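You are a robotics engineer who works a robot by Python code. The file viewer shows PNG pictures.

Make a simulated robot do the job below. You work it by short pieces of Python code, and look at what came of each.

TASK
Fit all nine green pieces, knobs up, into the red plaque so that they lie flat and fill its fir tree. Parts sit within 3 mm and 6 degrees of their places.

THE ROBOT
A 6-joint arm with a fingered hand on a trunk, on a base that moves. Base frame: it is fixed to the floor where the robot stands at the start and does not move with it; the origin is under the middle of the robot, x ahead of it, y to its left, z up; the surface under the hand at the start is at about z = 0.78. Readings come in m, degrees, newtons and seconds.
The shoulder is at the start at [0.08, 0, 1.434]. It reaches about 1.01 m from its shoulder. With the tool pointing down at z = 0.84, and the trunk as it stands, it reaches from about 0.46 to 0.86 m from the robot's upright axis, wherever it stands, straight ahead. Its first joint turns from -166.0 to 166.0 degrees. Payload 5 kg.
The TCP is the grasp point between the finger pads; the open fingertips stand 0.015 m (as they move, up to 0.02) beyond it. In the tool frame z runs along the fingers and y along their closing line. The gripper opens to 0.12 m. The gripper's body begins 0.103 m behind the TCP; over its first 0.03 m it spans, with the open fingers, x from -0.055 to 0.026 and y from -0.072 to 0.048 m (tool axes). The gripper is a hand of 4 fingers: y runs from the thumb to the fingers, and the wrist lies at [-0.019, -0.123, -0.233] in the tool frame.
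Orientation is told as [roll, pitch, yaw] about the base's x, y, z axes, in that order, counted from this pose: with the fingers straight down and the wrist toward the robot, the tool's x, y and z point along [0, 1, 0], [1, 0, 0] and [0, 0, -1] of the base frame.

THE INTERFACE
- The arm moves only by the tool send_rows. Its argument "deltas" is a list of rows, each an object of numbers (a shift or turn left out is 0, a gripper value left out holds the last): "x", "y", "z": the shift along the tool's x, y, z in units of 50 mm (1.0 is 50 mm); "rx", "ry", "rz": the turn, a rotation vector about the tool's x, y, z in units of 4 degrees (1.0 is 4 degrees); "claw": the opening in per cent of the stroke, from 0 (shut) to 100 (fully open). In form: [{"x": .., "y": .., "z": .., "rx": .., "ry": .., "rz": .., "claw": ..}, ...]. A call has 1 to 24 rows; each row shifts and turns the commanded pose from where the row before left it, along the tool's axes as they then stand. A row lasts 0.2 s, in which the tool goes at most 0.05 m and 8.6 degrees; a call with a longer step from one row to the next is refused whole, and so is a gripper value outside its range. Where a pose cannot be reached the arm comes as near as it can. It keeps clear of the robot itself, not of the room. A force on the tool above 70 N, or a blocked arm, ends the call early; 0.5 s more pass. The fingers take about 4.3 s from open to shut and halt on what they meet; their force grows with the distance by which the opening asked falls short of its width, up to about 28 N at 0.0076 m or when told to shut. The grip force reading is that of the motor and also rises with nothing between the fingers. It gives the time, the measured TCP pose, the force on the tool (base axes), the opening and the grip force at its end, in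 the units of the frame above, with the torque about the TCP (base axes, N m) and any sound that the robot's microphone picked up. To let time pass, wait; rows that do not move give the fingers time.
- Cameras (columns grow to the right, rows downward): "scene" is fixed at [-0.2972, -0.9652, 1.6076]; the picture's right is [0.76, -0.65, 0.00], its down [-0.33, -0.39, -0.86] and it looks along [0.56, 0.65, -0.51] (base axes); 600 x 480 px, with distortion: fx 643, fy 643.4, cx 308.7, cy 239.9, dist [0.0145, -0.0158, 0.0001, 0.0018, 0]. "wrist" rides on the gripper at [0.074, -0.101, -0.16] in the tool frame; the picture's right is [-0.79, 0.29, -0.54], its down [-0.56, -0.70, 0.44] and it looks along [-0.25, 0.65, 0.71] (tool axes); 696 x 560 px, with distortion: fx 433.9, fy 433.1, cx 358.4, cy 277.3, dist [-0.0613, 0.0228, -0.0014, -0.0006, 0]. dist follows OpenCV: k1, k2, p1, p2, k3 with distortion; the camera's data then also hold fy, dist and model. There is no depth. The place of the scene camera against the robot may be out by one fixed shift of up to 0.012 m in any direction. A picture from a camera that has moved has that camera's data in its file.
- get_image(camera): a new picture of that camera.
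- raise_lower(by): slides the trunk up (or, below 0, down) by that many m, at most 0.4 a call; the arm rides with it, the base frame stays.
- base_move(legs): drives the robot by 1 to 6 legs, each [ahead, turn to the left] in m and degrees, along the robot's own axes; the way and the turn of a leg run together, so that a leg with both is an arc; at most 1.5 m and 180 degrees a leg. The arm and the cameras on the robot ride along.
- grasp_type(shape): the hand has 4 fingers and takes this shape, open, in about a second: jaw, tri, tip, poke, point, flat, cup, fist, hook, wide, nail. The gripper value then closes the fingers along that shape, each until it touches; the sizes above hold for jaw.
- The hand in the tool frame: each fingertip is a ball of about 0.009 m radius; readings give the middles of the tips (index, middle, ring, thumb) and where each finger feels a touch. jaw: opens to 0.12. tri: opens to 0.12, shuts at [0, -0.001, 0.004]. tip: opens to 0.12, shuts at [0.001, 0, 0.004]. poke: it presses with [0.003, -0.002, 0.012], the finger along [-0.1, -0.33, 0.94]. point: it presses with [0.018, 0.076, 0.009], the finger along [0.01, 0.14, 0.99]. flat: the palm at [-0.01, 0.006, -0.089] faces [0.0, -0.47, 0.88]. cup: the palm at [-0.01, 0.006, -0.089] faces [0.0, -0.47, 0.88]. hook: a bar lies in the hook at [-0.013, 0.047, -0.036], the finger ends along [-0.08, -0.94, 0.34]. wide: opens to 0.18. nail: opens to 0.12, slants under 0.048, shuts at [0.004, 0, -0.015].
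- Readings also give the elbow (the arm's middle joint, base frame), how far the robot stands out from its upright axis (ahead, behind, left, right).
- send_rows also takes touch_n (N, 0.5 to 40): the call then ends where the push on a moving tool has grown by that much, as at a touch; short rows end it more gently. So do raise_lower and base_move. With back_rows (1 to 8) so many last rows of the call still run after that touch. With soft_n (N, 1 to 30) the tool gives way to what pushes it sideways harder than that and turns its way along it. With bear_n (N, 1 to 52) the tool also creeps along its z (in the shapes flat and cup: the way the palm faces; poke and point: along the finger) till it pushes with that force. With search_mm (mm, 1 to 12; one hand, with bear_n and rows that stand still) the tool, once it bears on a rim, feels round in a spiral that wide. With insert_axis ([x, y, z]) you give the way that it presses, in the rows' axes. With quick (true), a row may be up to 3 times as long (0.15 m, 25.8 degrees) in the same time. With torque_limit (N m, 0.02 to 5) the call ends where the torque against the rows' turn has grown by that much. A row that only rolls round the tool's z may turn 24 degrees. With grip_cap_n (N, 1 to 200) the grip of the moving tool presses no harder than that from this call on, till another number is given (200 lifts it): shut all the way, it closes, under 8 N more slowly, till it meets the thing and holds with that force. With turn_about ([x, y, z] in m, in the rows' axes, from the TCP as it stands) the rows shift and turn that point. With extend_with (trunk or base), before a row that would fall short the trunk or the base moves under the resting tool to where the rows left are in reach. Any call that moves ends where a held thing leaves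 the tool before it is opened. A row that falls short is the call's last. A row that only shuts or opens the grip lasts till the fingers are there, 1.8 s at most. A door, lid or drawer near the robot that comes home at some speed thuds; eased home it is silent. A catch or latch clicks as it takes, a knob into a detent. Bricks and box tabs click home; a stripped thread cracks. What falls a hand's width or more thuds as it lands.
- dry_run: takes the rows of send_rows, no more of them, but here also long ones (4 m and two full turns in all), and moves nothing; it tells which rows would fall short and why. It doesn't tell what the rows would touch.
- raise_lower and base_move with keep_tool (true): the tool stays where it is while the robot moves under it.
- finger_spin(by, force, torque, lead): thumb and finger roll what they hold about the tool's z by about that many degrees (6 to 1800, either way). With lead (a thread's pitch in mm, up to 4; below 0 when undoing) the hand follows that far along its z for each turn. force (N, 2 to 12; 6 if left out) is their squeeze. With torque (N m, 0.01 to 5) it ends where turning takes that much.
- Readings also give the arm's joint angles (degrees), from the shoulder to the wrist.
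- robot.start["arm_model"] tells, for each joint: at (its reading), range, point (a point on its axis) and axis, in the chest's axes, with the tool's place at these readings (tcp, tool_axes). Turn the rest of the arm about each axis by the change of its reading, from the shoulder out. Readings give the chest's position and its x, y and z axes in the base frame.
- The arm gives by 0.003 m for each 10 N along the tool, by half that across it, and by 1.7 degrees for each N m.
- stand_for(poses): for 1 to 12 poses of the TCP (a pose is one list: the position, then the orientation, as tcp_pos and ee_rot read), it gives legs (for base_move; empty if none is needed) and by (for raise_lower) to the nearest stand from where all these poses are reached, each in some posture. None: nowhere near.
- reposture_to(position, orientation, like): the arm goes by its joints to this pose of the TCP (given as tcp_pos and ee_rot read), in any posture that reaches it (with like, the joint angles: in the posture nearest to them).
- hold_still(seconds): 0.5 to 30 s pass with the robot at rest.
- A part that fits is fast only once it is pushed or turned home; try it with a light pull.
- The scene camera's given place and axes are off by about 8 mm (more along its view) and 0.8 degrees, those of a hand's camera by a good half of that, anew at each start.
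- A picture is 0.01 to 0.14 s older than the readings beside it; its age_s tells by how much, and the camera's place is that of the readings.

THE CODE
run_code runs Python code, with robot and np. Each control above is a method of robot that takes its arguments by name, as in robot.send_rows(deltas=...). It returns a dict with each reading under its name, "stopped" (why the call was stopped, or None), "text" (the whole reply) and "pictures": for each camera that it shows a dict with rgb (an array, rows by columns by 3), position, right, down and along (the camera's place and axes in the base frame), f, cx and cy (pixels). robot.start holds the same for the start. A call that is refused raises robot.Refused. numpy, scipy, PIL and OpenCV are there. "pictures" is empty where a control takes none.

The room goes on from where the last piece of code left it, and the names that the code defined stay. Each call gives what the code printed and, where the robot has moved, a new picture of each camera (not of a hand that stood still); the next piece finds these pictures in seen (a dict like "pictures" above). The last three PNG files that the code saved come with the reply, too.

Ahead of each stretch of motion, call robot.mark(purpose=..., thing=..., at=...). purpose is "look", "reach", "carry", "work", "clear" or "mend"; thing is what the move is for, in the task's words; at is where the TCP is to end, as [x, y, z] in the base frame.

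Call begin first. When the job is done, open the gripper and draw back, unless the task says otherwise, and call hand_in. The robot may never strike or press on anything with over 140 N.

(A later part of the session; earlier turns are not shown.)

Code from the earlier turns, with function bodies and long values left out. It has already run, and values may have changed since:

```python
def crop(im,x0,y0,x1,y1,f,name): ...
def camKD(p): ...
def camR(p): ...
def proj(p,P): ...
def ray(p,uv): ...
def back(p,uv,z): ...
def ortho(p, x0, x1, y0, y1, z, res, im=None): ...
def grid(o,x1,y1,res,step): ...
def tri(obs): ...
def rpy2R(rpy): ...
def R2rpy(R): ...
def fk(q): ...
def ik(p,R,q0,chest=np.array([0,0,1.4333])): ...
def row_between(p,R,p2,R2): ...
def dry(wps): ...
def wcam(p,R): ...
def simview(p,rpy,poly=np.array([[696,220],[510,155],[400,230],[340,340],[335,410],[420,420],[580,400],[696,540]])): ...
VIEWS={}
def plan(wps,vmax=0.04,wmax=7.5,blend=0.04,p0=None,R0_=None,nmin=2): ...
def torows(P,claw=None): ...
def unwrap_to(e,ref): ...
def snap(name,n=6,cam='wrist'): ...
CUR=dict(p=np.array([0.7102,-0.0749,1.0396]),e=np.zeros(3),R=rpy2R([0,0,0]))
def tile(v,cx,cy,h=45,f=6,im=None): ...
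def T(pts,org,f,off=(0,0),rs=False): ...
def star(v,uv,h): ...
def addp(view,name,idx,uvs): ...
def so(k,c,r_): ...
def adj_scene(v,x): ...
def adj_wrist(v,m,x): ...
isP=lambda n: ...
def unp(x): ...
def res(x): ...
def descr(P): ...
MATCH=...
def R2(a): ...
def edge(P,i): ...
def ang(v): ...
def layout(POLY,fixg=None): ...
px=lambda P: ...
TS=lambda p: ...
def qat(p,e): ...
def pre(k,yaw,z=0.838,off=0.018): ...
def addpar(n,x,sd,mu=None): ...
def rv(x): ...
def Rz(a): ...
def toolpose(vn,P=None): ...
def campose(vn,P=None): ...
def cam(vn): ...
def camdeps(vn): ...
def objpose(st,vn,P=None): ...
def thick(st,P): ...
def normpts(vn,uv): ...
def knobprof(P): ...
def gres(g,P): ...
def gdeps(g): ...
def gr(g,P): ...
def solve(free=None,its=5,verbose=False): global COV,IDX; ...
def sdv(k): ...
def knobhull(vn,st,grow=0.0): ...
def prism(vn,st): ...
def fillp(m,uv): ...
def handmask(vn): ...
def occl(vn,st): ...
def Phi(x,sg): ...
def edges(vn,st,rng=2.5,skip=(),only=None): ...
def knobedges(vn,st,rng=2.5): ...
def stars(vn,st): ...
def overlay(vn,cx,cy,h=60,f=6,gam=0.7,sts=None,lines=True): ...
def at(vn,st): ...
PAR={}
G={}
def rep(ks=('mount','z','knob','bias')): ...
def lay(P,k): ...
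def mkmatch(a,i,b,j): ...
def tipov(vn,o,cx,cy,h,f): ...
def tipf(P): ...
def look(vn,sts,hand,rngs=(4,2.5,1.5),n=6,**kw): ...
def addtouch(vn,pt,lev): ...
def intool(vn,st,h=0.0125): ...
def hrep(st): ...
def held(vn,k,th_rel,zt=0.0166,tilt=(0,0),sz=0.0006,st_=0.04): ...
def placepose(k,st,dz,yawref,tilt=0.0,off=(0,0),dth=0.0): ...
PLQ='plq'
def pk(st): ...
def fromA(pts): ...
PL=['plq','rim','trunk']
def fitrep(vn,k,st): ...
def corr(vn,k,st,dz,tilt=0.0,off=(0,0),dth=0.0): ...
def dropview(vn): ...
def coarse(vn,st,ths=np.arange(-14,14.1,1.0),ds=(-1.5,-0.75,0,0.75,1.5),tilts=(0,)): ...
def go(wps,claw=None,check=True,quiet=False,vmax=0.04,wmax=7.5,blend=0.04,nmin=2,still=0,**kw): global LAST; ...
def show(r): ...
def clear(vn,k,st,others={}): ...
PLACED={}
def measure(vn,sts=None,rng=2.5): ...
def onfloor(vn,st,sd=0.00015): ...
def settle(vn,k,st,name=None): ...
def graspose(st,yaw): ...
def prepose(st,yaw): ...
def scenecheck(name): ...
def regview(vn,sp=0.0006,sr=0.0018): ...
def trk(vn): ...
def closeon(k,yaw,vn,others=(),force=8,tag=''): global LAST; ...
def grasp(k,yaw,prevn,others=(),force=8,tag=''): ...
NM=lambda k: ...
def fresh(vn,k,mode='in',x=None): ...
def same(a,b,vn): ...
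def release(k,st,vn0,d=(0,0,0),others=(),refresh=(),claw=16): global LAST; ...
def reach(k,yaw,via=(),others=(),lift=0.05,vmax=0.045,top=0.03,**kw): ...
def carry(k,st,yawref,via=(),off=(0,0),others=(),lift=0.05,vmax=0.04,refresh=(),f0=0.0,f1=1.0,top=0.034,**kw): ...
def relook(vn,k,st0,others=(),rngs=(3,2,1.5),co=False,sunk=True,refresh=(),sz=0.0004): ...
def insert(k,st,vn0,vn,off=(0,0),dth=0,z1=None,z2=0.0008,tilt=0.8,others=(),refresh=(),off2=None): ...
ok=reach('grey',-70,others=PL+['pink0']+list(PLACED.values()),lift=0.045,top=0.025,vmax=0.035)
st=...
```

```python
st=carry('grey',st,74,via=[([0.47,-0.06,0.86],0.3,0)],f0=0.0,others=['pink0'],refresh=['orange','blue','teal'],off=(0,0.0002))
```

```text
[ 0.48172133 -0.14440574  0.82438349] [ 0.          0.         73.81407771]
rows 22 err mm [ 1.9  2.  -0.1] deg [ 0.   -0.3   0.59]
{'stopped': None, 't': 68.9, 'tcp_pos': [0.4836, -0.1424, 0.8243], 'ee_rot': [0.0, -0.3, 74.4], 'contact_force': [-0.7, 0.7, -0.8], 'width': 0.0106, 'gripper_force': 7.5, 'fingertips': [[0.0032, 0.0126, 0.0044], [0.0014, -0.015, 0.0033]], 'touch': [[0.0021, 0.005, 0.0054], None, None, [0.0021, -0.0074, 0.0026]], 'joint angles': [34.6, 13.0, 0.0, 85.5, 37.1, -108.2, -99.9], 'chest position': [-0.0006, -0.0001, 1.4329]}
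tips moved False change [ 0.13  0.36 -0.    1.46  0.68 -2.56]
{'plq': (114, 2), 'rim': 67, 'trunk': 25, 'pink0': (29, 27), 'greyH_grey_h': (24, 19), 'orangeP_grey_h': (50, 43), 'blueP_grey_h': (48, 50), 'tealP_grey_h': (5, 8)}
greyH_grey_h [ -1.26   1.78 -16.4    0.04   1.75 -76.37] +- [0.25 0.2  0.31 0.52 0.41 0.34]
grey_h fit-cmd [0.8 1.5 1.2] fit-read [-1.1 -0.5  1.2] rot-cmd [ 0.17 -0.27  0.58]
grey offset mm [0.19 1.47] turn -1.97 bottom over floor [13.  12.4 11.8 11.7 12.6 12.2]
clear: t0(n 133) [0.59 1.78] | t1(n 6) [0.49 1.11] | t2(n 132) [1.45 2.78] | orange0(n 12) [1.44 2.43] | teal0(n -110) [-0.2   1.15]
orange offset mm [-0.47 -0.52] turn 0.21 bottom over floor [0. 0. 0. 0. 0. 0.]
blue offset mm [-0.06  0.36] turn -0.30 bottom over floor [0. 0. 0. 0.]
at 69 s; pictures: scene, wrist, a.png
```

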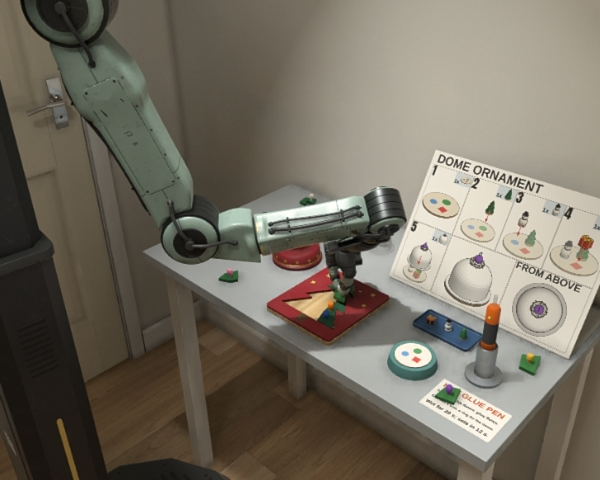

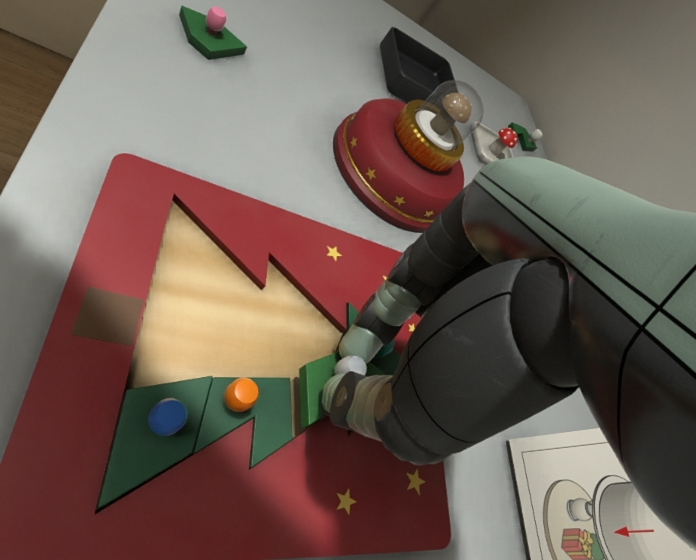

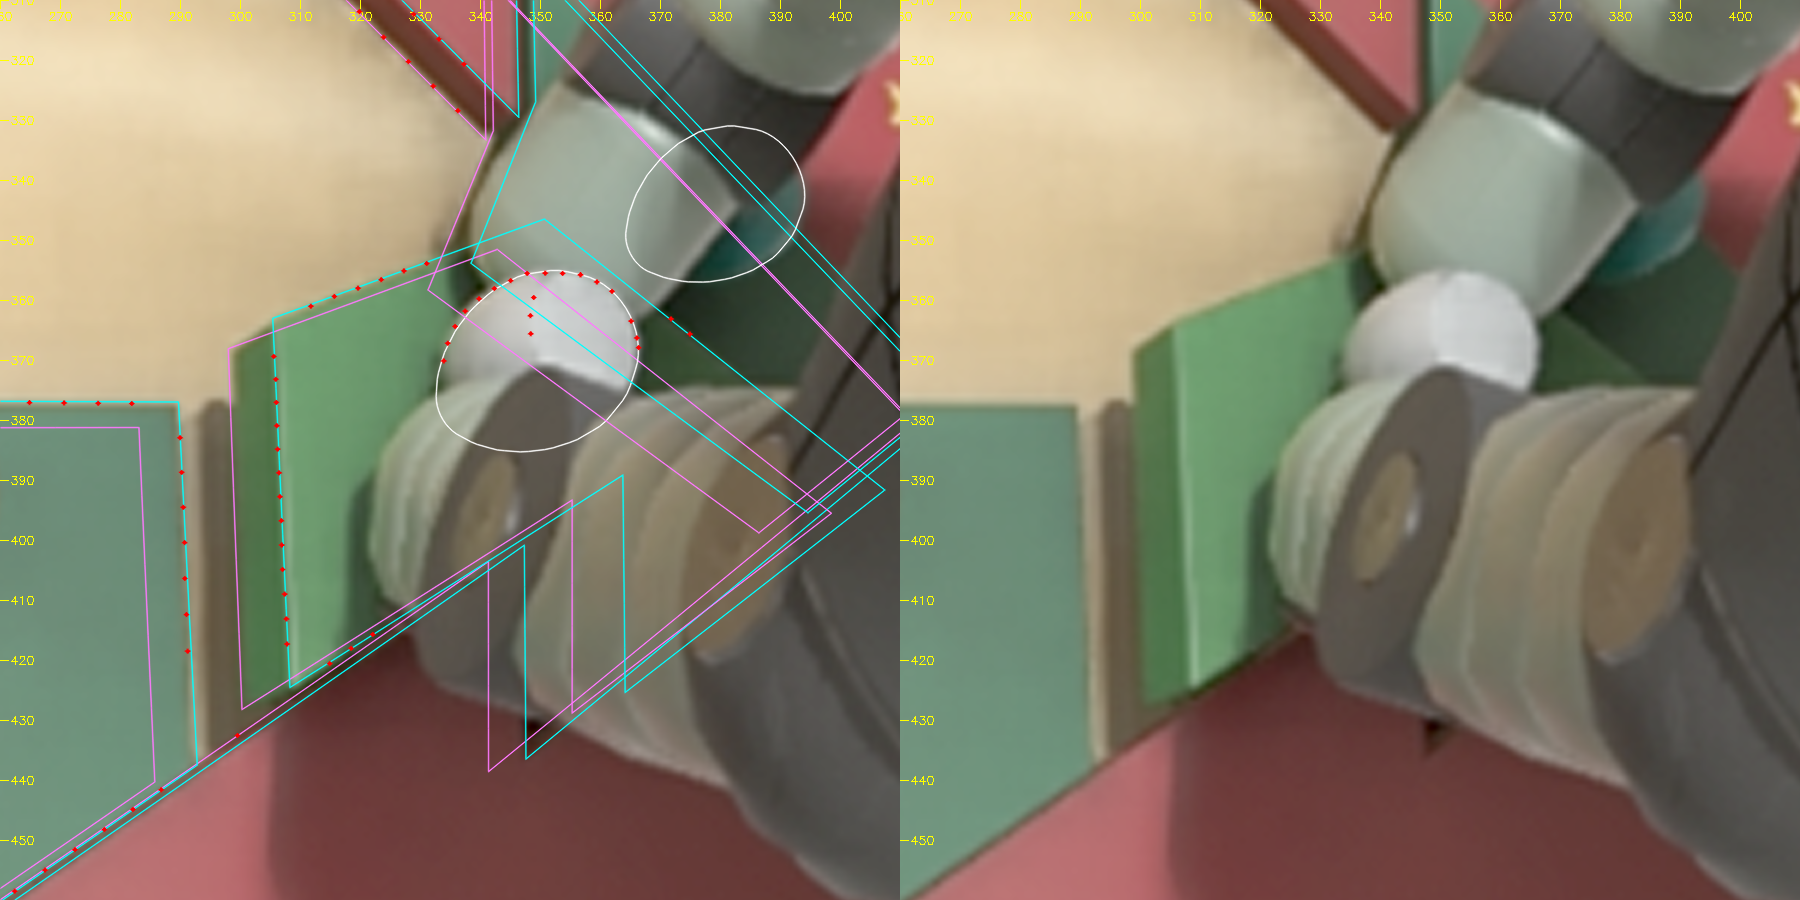

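```python
from scipy.optimize import linprog
def best(k,cap=0.0013):
    o,Rp=objpose(PLQ,None);L=lay(PAR,k);L=(np.c_[L,np.zeros(len(L))]@Rp.T+o)[:,:2];c=(Rp@np.r_[PAR['p:'+k+'T'][:2],0]+o)[:2];A_=[];b=[]
    for (a,i),(b_,j) in MATCH+[(m[1],m[0]) for m in MATCH]:
        if a!=k or (b_!='t' and b_ not in PLACED): continue
        Q=prism(None,PLQ if b_=='t' else PLACED[b_])[0][:,:2];u,w=edge(Q,j);e=(w-u)/np.linalg.norm(w-u);n=np.array([-e[1],e[0]])*(-1 if b_=='t' else 1)
        for p in edge(L,i): r=p-c;A_.append([n[0],n[1],(n[1]*r[0]-n[0]*r[1])*1e3/57.3]);b.append((p-u)@n*1e3)
    A_=np.array(A_);b=np.array(b)
    from scipy.optimize import minimize
    x=minimize(lambda x:np.exp(-(A_@x+b)/0.3).sum()+0.01*(x@x),np.zeros(3)).x
    print('best',x.round(2),'clear',(A_@x+b).round(2));return x[:2],x[2]
def align(k,st,vn0,vn,off,dth,z=0.009,tilt=0.8,others=(),refresh=()):
    p,e=corr(vn0,k,st,z,off=np.array(off)*1e-3,tilt=tilt,dth=dth);print((p-CUR['p'])*1e3,e-CUR['e'])
    go([(p,e)],vmax=0.004,wmax=3,still=2);return relook(vn,k,st,others,refresh=refresh)
off,dth=best('grey')
st=align('grey',st,'grey_h','grey_h2',off,dth,others=['pink0'])
```

```text
best [ 0.11  0.63 -0.01] clear [1.1  1.05 0.91 0.91 1.1  1.15 1.78 1.79 0.96 0.92]
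[-0.44806923 -1.53752051 -3.22763696] [-0.2048939  -1.12774368  1.96209488]
rows 5 err mm [0.7 0.4 0.2] deg [-0.1   0.23  0.12]
{'stopped': None, 't': 70.1, 'tcp_pos': [0.482, -0.1455, 0.8214], 'ee_rot': [-0.3, -0.9, 75.9], 'contact_force': [-0.3, 0.0, -0.1], 'mean force': [-0.16, -0.18, -0.18], 'width': 0.0106, 'gripper_force': 8.1, 'fingertips': [[0.0032, 0.0126, 0.0044], [0.0014, -0.015, 0.0033]], 'touch': [[0.0019, 0.0048, 0.0044], None, None, [0.0015, -0.0072, 0.0032]], 'joint angles': [35.0, 13.5, 0.0, 84.2, 37.3, -108.6, -102.3], 'chest position': [-0.0005, -0.0003, 1.4329]}
tips moved False change [ 0.02  0.   -0.01  0.07 -0.12  0.18]
{'plq': (111, 2), 'rim': 91, 'trunk': 25, 'pink0': (26, 30), 'blueP_grey_h': (49, 50), 'orangeP_grey_h': (42, 45), 'tealP': (3, 7), 'greyH_grey_h2': (24, 19)}
greyH_grey_h2 [ -1.28   1.82 -16.39   0.04   1.65 -76.19] +- [0.21 0.18 0.23 0.43 0.34 0.29]
grey_h2 fit-cmd [0.2 0.2 0.6] fit-read [-0.5 -0.3  0.3] rot-cmd [-0.    0.26  0.27]
grey offset mm [-0.52 -0.94] turn -0.14 bottom over floor [8.8 8.4 8.2 8.4 8.7 8.5]
clear: t0(n 133) [0.31 0.35] | t1(n 6) [0.08 0.12] | t2(n 132) [0.33 0.48] | orange0(n 12) [0.77 0.87] | teal0(n -110) [2.62 2.72]
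at 70 s; pictures: scene, wrist, a.png
```

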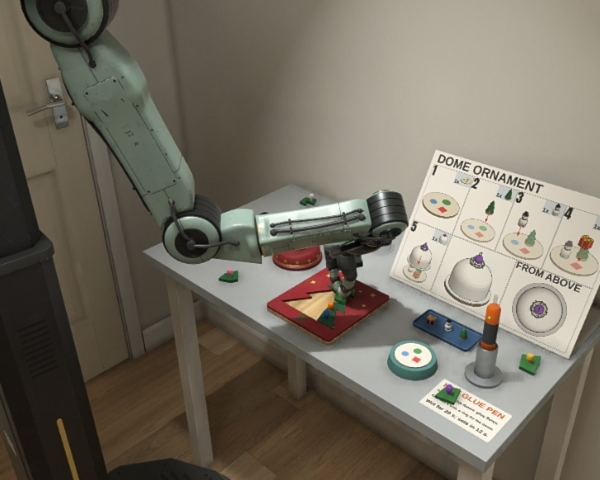

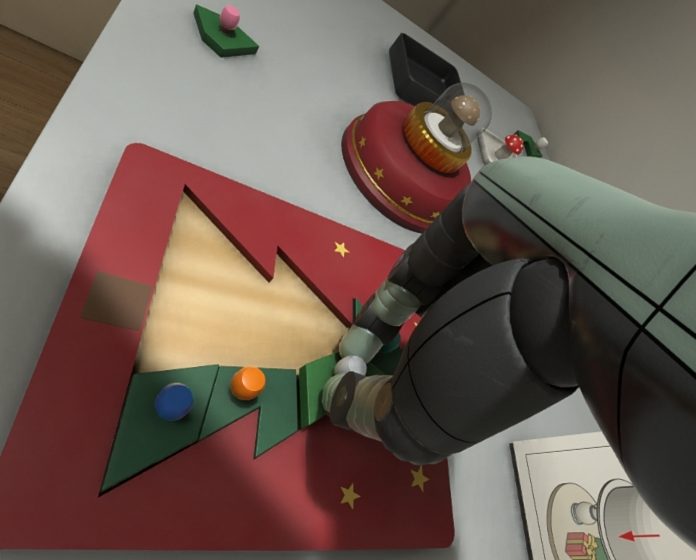

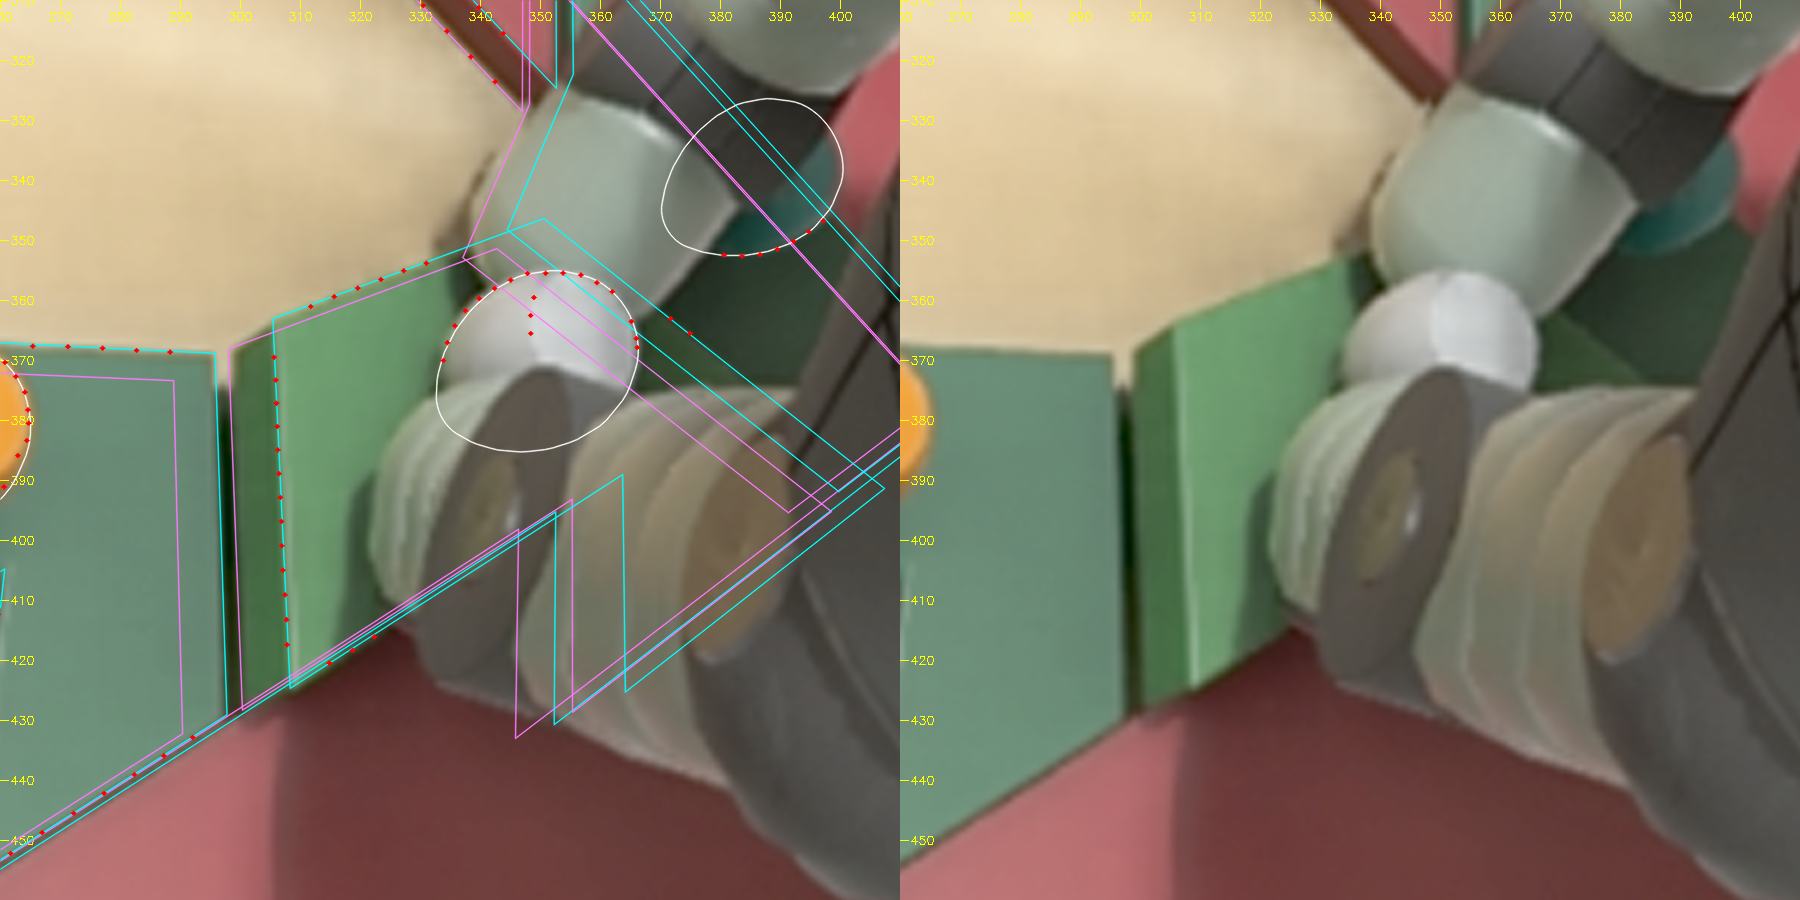

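```python
def errs(vn):
    pt,Rt=toolpose(vn);cm=VIEWS[vn]['cmd'];return np.r_[pt-cm[:3],unwrap_to(R2rpy(Rt),cm[3:])-cm[3:]]
def corr(vn,k,st,dz,tilt=0.0,off=(0,0),dth=0.0):
    p,e=placepose(k,st,dz,CUR['e'][2],tilt,off,dth)
    pv=[n for n in VIEWS if 'v:'+n in PAR and ('e',n,'plq') in G and np.linalg.norm(VIEWS[n]['cmd'][:3]-[0.45,-0.135,0.82])<0.09 and n not in OLDV]
    own=[n for n in pv if n.startswith(k+'_')]
    er=0.35*errs(vn)+0.35*np.mean([errs(n) for n in own],0)+0.3*np.mean([errs(n) for n in pv],0)
    return p-er[:3],e-er[3:]
OLDV=set()
st=insert('grey',st,'grey_h2','grey_d',off=np.array([0.1,0.4]),z1=0.0087,others=['pink0'],refresh=['orange'],off2=(-0.1,-0.3))
```

```text
[0.51074227 0.74333657 0.30100003] [ 0.13593672 -0.31383033  0.11833829]
rows 6 err mm [-0.4  1.5 -1. ] deg [-0.03 -0.16  0.11]
{'stopped': None, 't': 71.5, 'tcp_pos': [0.4812, -0.1444, 0.8126], 'ee_rot': [-0.1, -1.6, 76.0], 'contact_force': [-0.8, -0.1, 0.8], 'width': 0.0107, 'gripper_force': 8.6, 'fingertips': [[0.0032, 0.0126, 0.0044], [0.0014, -0.015, 0.0033]], 'touch': [[0.0018, 0.0048, 0.0048], None, None, [0.0028, -0.0069, 0.0027]], 'joint angles': [35.2, 13.6, 0.0, 82.2, 37.6, -107.6, -103.3], 'chest position': [-0.0008, -0.0001, 1.4329]}
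tips moved False change [ 0.14 -0.1   0.09 -0.28 -0.32  0.32]
{'plq': (115, 2), 'rim': 86, 'trunk': 26, 'pink0': (25, 23), 'blueP_grey_h': (52, 50), 'tealP': (1, 5), 'greyH_grey_d': (25, 17), 'orangeP_grey_d': (43, 47)}
greyH_grey_d [ -1.2    1.77 -16.28  -0.2    1.43 -75.89] +- [0.2  0.17 0.21 0.39 0.32 0.26]
grey_d fit-cmd [-0.4  1.1 -0.3] fit-read [-0.1 -0.4  0.6] rot-cmd [ 0.06 -0.11  0.16]
grey offset mm [-0.77  0.54] turn 0.16 bottom over floor [0.  0.  0.2 0.3 0.2 0.2]
clear: t0(n 133) [1.72 1.57] | t1(n 6) [0.06 0.01] | t2(n 132) [1.63 1.58] | orange0(n 12) [0.95 0.89] | teal0(n -110) [1.4 1.3]
orange offset mm [-0.42 -0.44] turn 0.20 bottom over floor [-0. -0. -0. -0. -0. -0.]
at 72 s; pictures: scene, wrist, a.png
```

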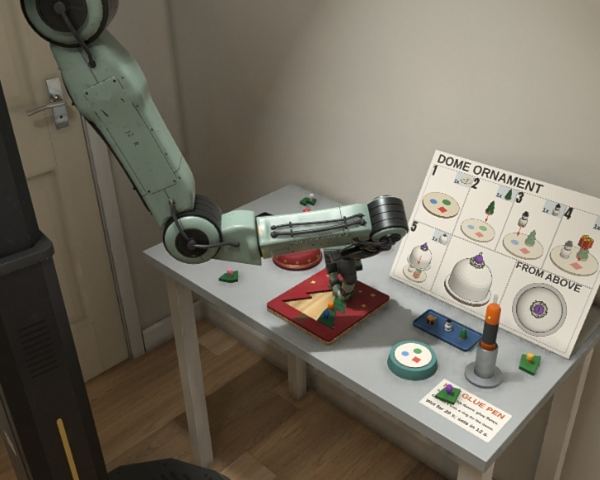

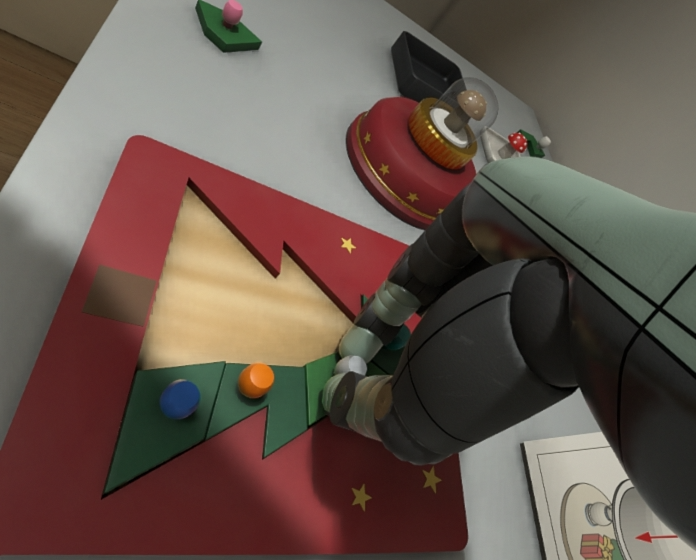

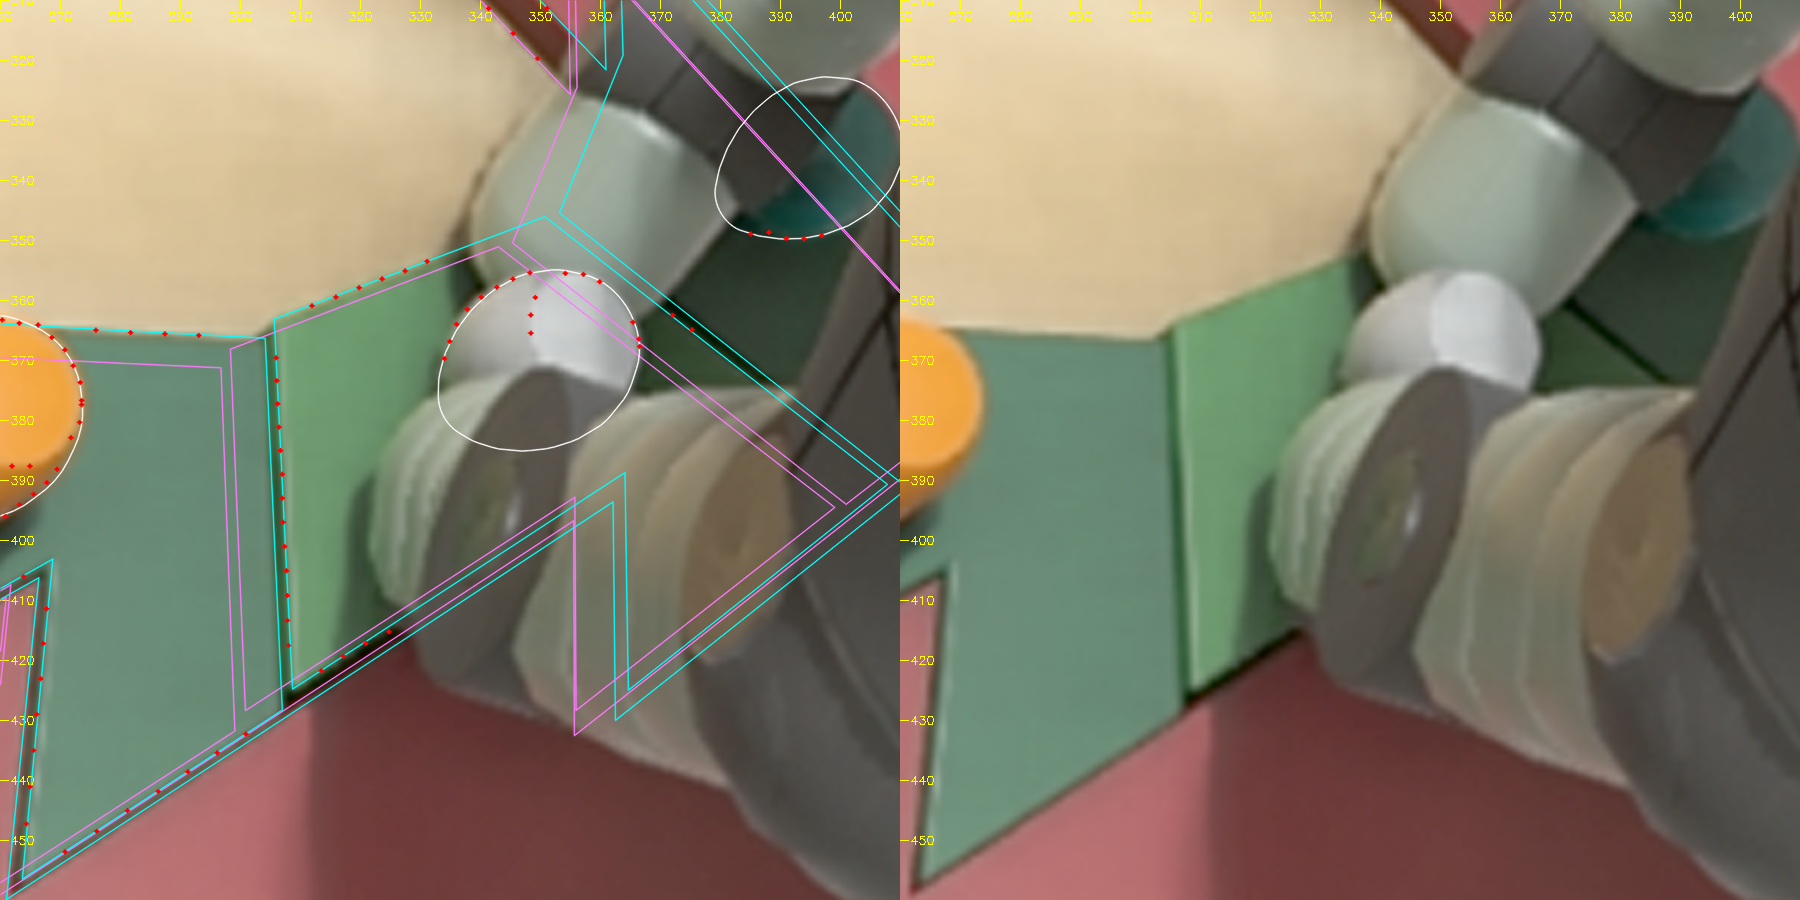

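```python
release('grey',st,'grey_d',(0.7,-0.7,0.7),['pink0'],['orange'])
```

```text
{'stopped': None, 't': 73.8, 'tcp_pos': [0.4822, -0.1442, 0.8139], 'ee_rot': [-0.1, -1.5, 76.0], 'contact_force': [0.4, 0.1, -1.3], 'mean force': [-0.01, 0.04, -0.01], 'width': 0.0197, 'gripper_force': 0.1, 'fingertips': [[0.0018, 0.0183, 0.0047], [-0.0004, -0.0188, 0.0025]], 'joint angles': [35.2, 13.8, 0.0, 82.2, 37.6, -107.7, -103.2], 'chest position': [-0.0006, -0.0002, 1.4329]}
{'plq': (112, 2), 'rim': 87, 'trunk': 26, 'pink0': (25, 22), 'blueP_grey_h': (57, 49), 'tealP': (4, 6), 'greyP': (17, 28), 'orangeP_grey_r': (50, 46)}
grey offset mm [ 0.02 -0.1 ] turn -0.21 bottom over floor [-0. -0. -0. -0. -0. -0.]
clear: t0(n 133) [0.5  0.59] | t1(n 6) [0.66 0.73] | t2(n 132) [0.58 0.79] | orange0(n 12) [1.59 1.75] | teal0(n -110) [1.82 1.96]
orange offset mm [-0.45 -0.4 ] turn 0.31 bottom over floor [-0. -0. -0. -0. -0. -0.]
at 74 s; pictures: scene, wrist, a.png
```

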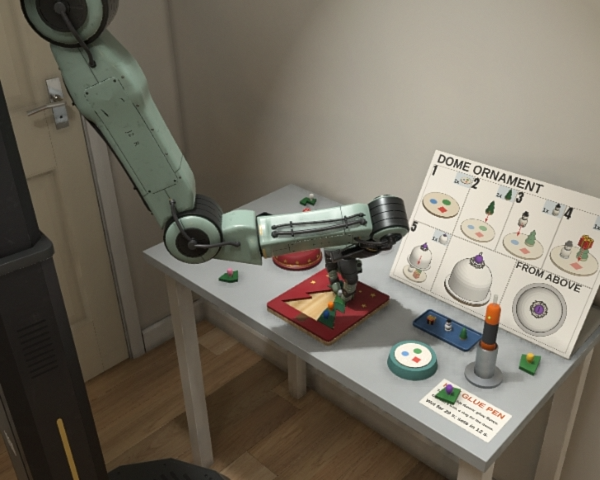

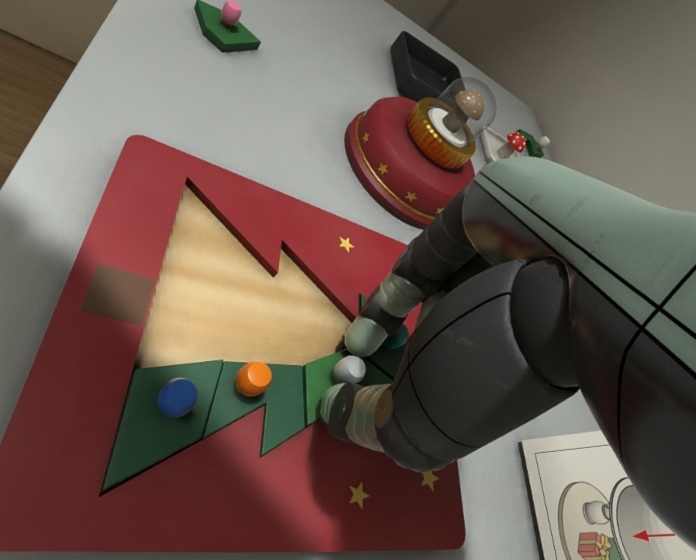

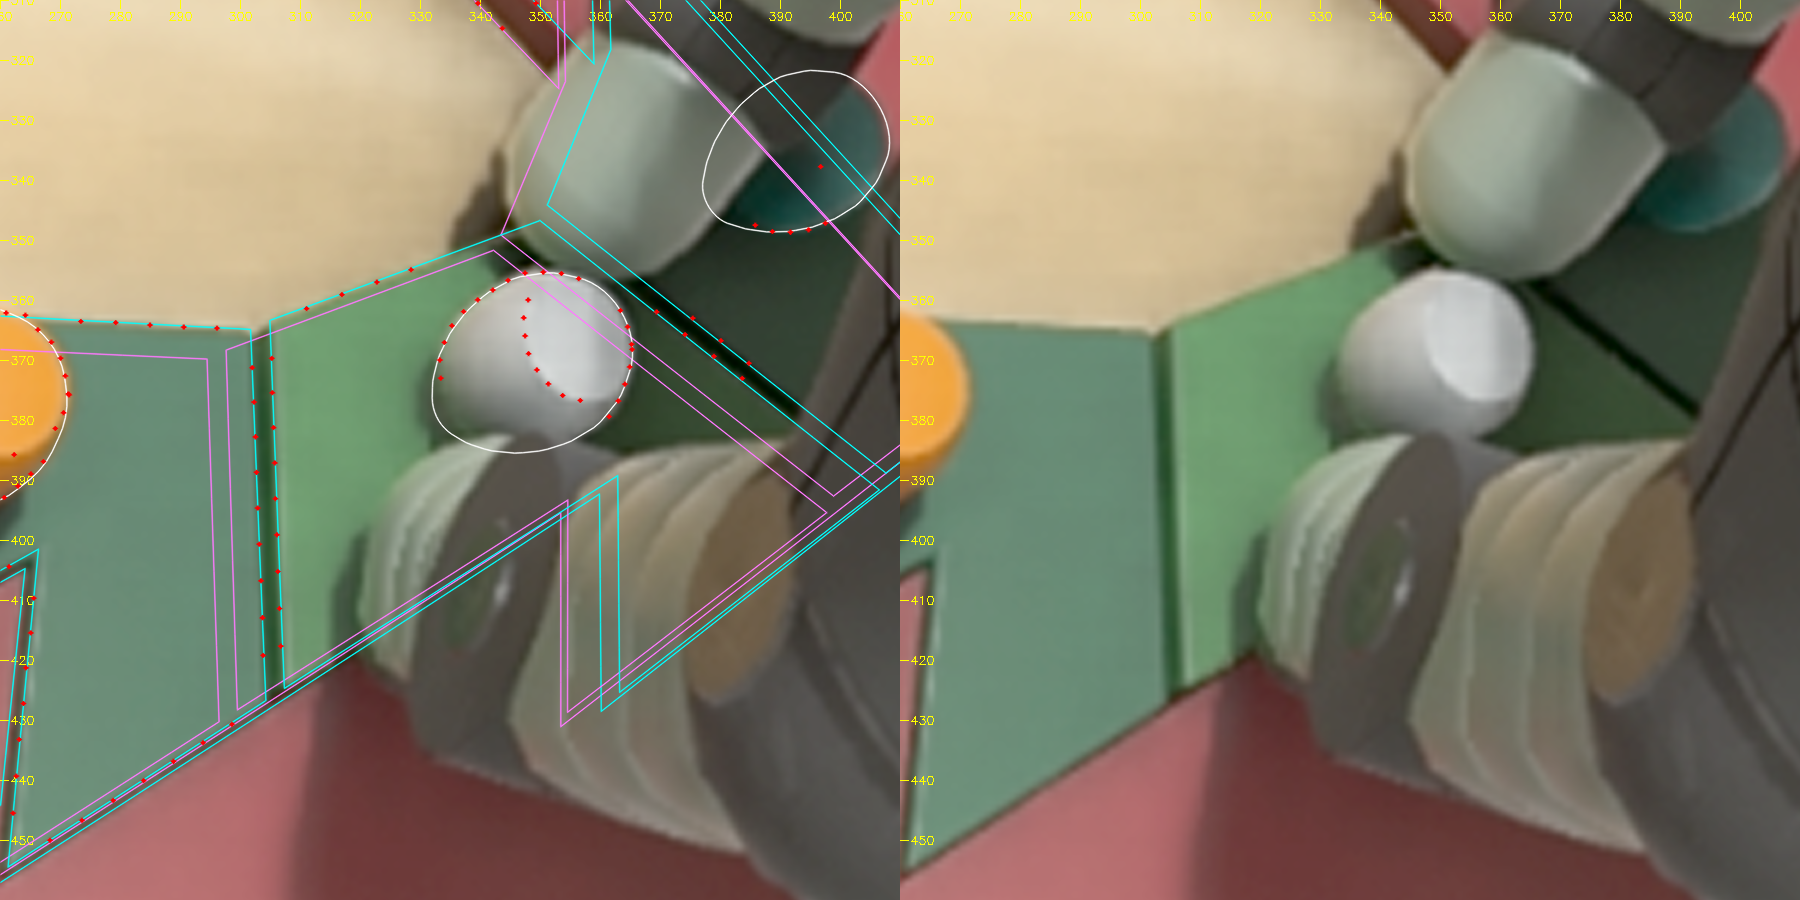

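```python
ok=reach('red',25,others=PL,lift=0.045,top=0.025,vmax=0.035)
if ok: st=grasp('red',25,'red_pre',PL)
```

```text
rows 12 err mm [ 0.5  2.3 -0.3] deg [-0.1  0.1  0.3]
{'stopped': None, 't': 76.6, 'tcp_pos': [0.604, -0.0494, 0.8278], 'ee_rot': [-0.1, 0.1, 25.3], 'contact_force': [0.1, -0.6, 0.0], 'width': 0.0197, 'gripper_force': 0.0, 'fingertips': [[0.0018, 0.0183, 0.0047], [-0.0004, -0.0188, 0.0025]], 'joint angles': [16.0, 8.2, 0.0, 92.6, 24.5, -72.9, -42.6], 'chest position': [-0.0006, -0.0001, 1.4329]}
{'red0': (39, 37), 'plq': (0, 0), 'rim': 9, 'trunk': 0}
red_pre fit-cmd [-0.8  1.2  0.4] fit-read [-1.2 -1.1  0.7] rot-cmd [0.06 0.15 0.29]
rows 6 err mm [-0.9  1.3 -0.2] deg [-0.1  0.1  0.3]
{'stopped': None, 't': 78.0, 'tcp_pos': [0.5995, -0.0435, 0.8036], 'ee_rot': [-0.1, 0.1, 25.3], 'contact_force': [-0.9, -0.3, 0.0], 'width': 0.0197, 'gripper_force': 0.1, 'fingertips': [[0.0018, 0.0183, 0.0047], [-0.0004, -0.0188, 0.0025]], 'joint angles': [15.2, 7.4, 0.0, 89.4, 24.7, -69.0, -43.7], 'chest position': [-0.0007, -0.0001, 1.4329]}
{'red0': (16, 23), 'plq': (0, 0), 'rim': 13, 'trunk': 0} [ 1.12 -0.25  4.6 ]
red_g fit-cmd [-0.6  1.1  0.2] fit-read [ 0.2 -0.2  0.4] rot-cmd [0.04 0.   0.33]
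[0. 0. 0.]
{'stopped': None, 't': 79.7, 'tcp_pos': [0.5995, -0.0434, 0.8035], 'ee_rot': [-0.1, 0.1, 25.3], 'contact_force': [-0.7, -0.4, -0.4], 'mean force': [0.02, 0.04, 0.32], 'width': 0.0145, 'gripper_force': 8.3, 'fingertips': [[0.0026, 0.0121, 0.004], [0.0003, -0.0151, 0.0027]], 'touch': [[0.0027, 0.0058, 0.0044], None, None, [0.0013, -0.008, 0.0036]], 'joint angles': [15.2, 7.3, 0.0, 89.4, 24.7, -68.9, -43.7], 'chest position': [-0.0006, -0.0001, 1.4329]}
{'plq': (0, 0), 'rim': 11, 'trunk': 0, 'redH_red_c': (54, 19)}
redH_red_c [ -0.66   2.08 -16.37  -0.86  -0.55  96.5 ] +- [0.2  0.17 0.32 0.28 0.4  0.25]
turned by 10.369473790543669
at 80 s; pictures: scene, wrist, b.png, a.png
```

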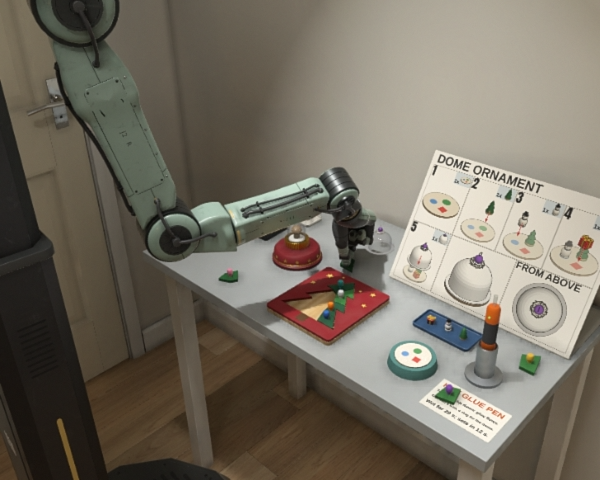

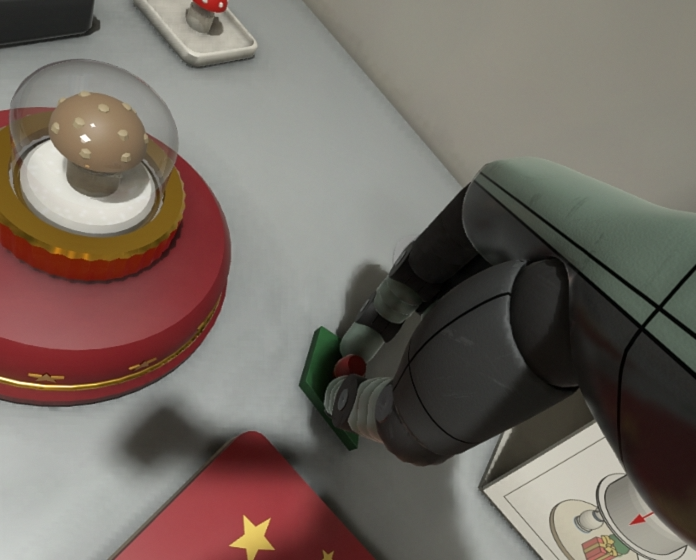

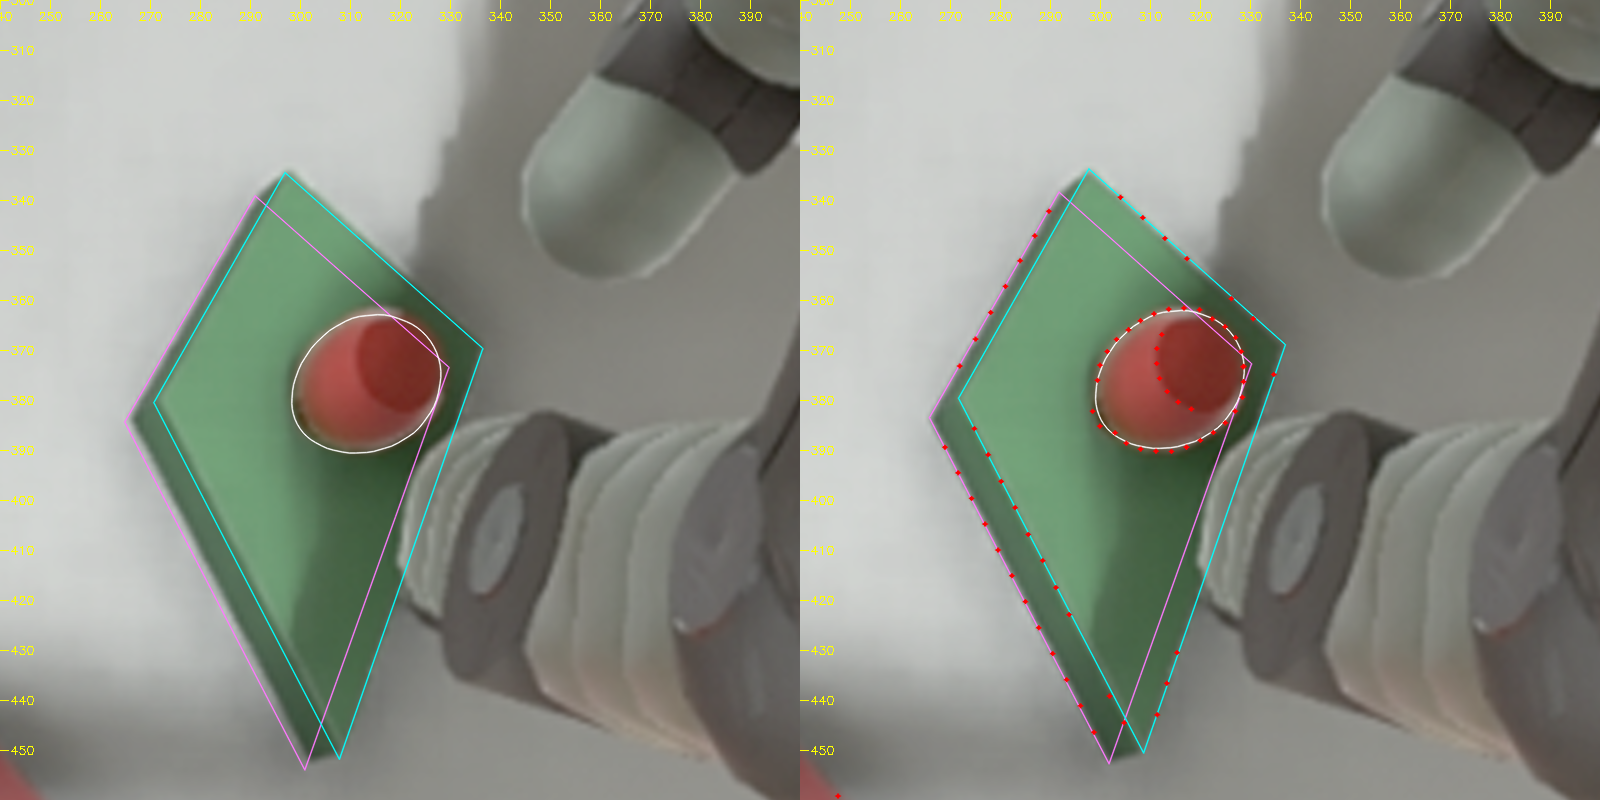

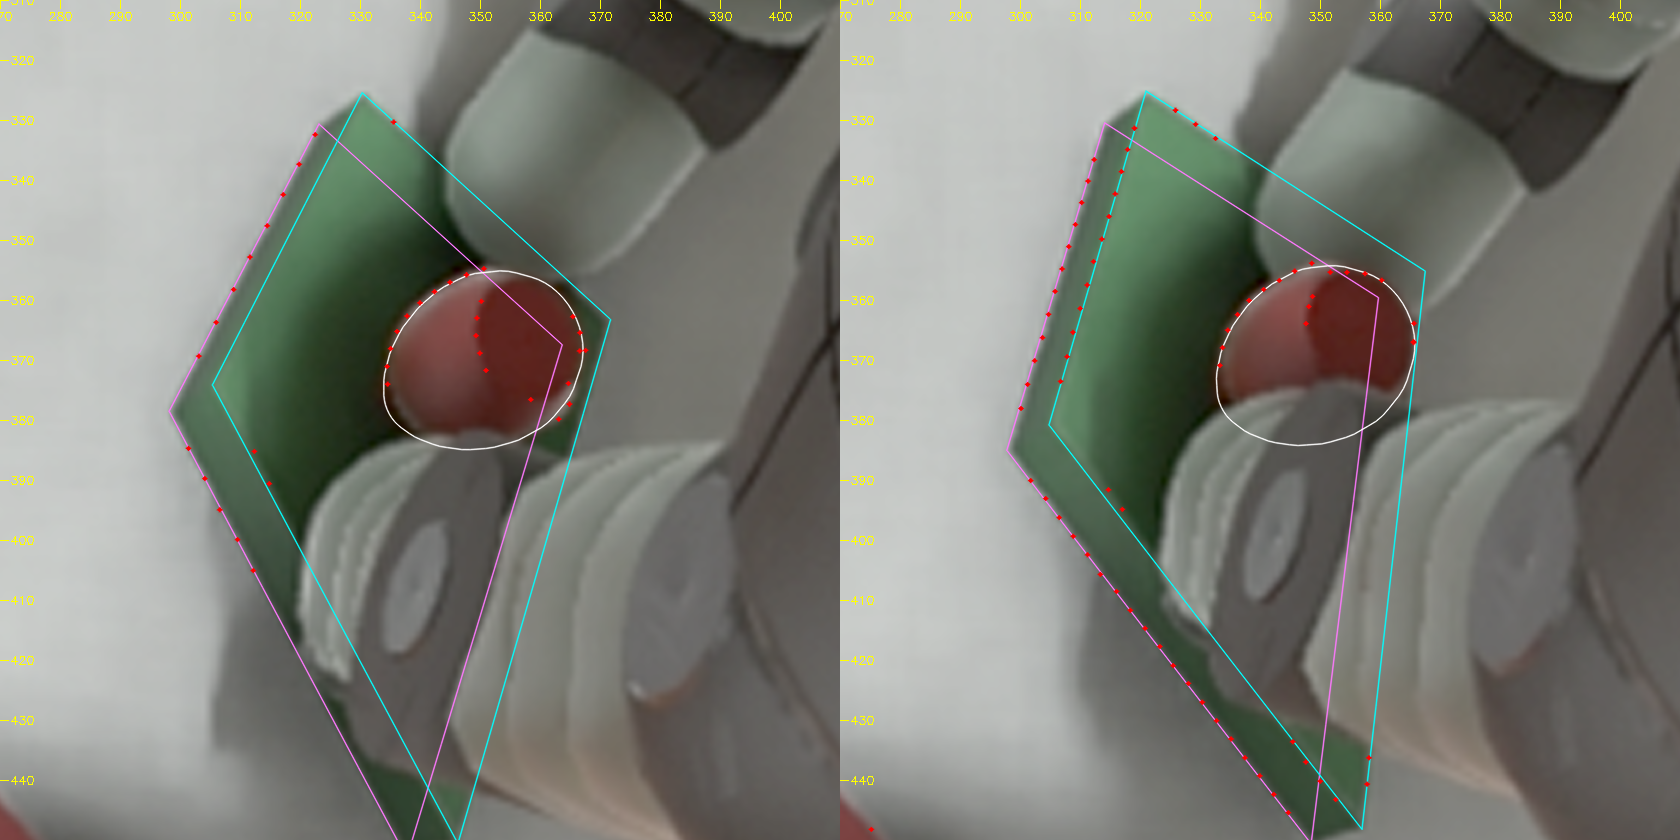

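```python
st=carry('red',st,-96,f0=0.1,refresh=['orange','blue','teal','grey'],off=(0.0004,-0.0016))
```

```text
[ 0.39796708 -0.09838065  0.82409597] [  0.           0.         -96.49051043]
rows 19 err mm [ 0.3 -0.4 -1.5] deg [0.2  0.   0.09]
{'stopped': None, 't': 83.7, 'tcp_pos': [0.3983, -0.0988, 0.8226], 'ee_rot': [0.2, 0.0, -96.4], 'contact_force': [-0.3, -0.5, -0.8], 'width': 0.0146, 'gripper_force': 7.6, 'fingertips': [[0.0026, 0.0121, 0.004], [0.0012, -0.0154, 0.0019]], 'touch': [[0.0025, 0.0058, 0.0043], None, None, [0.0017, -0.008, 0.0025]], 'joint angles': [-4.7, -9.3, 0.0, 110.9, -37.9, -105.7, 91.8], 'chest position': [-0.0008, -0.0001, 1.4329]}
tips moved True change [ 0.17  0.19 -0.09 -0.14  0.43 -1.05]
{'plq': (47, 5), 'rim': 45, 'trunk': 3, 'redH_red_h': (23, 20), 'orangeP_red_h': (22, 35), 'blueP_red_h': (18, 31), 'tealP_red_h': (45, 44), 'greyP_red_h': (40, 36)}
redH_red_h [ -0.49   2.3  -16.47  -0.98  -0.17  95.48] +- [0.22 0.17 0.29 0.46 0.46 0.34]
red_h fit-cmd [ 0.2 -0.5 -0.9] fit-read [-0.2 -0.1  0.6] rot-cmd [ 0.2  -0.04  0.19]
red offset mm [ 0.67 -2.31] turn -0.82 bottom over floor [ 9.9 10.3 10.2  9.8]
clear: t6(n -120) [1.93 2.53] | t5(n 6) [0.92 1.58]
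orange offset mm [-0.56 -0.46] turn 0.42 bottom over floor [0. 0. 0. 0. 0. 0.]
blue offset mm [-0.23  0.18] turn -0.58 bottom over floor [0. 0. 0. 0.]
teal offset mm [-0.12  0.68] turn -0.07 bottom over floor [0. 0. 0. 0. 0.]
grey offset mm [-0.1  -0.16] turn -0.11 bottom over floor [0. 0. 0. 0. 0. 0.]
at 84 s; pictures: scene, wrist, a.png
```

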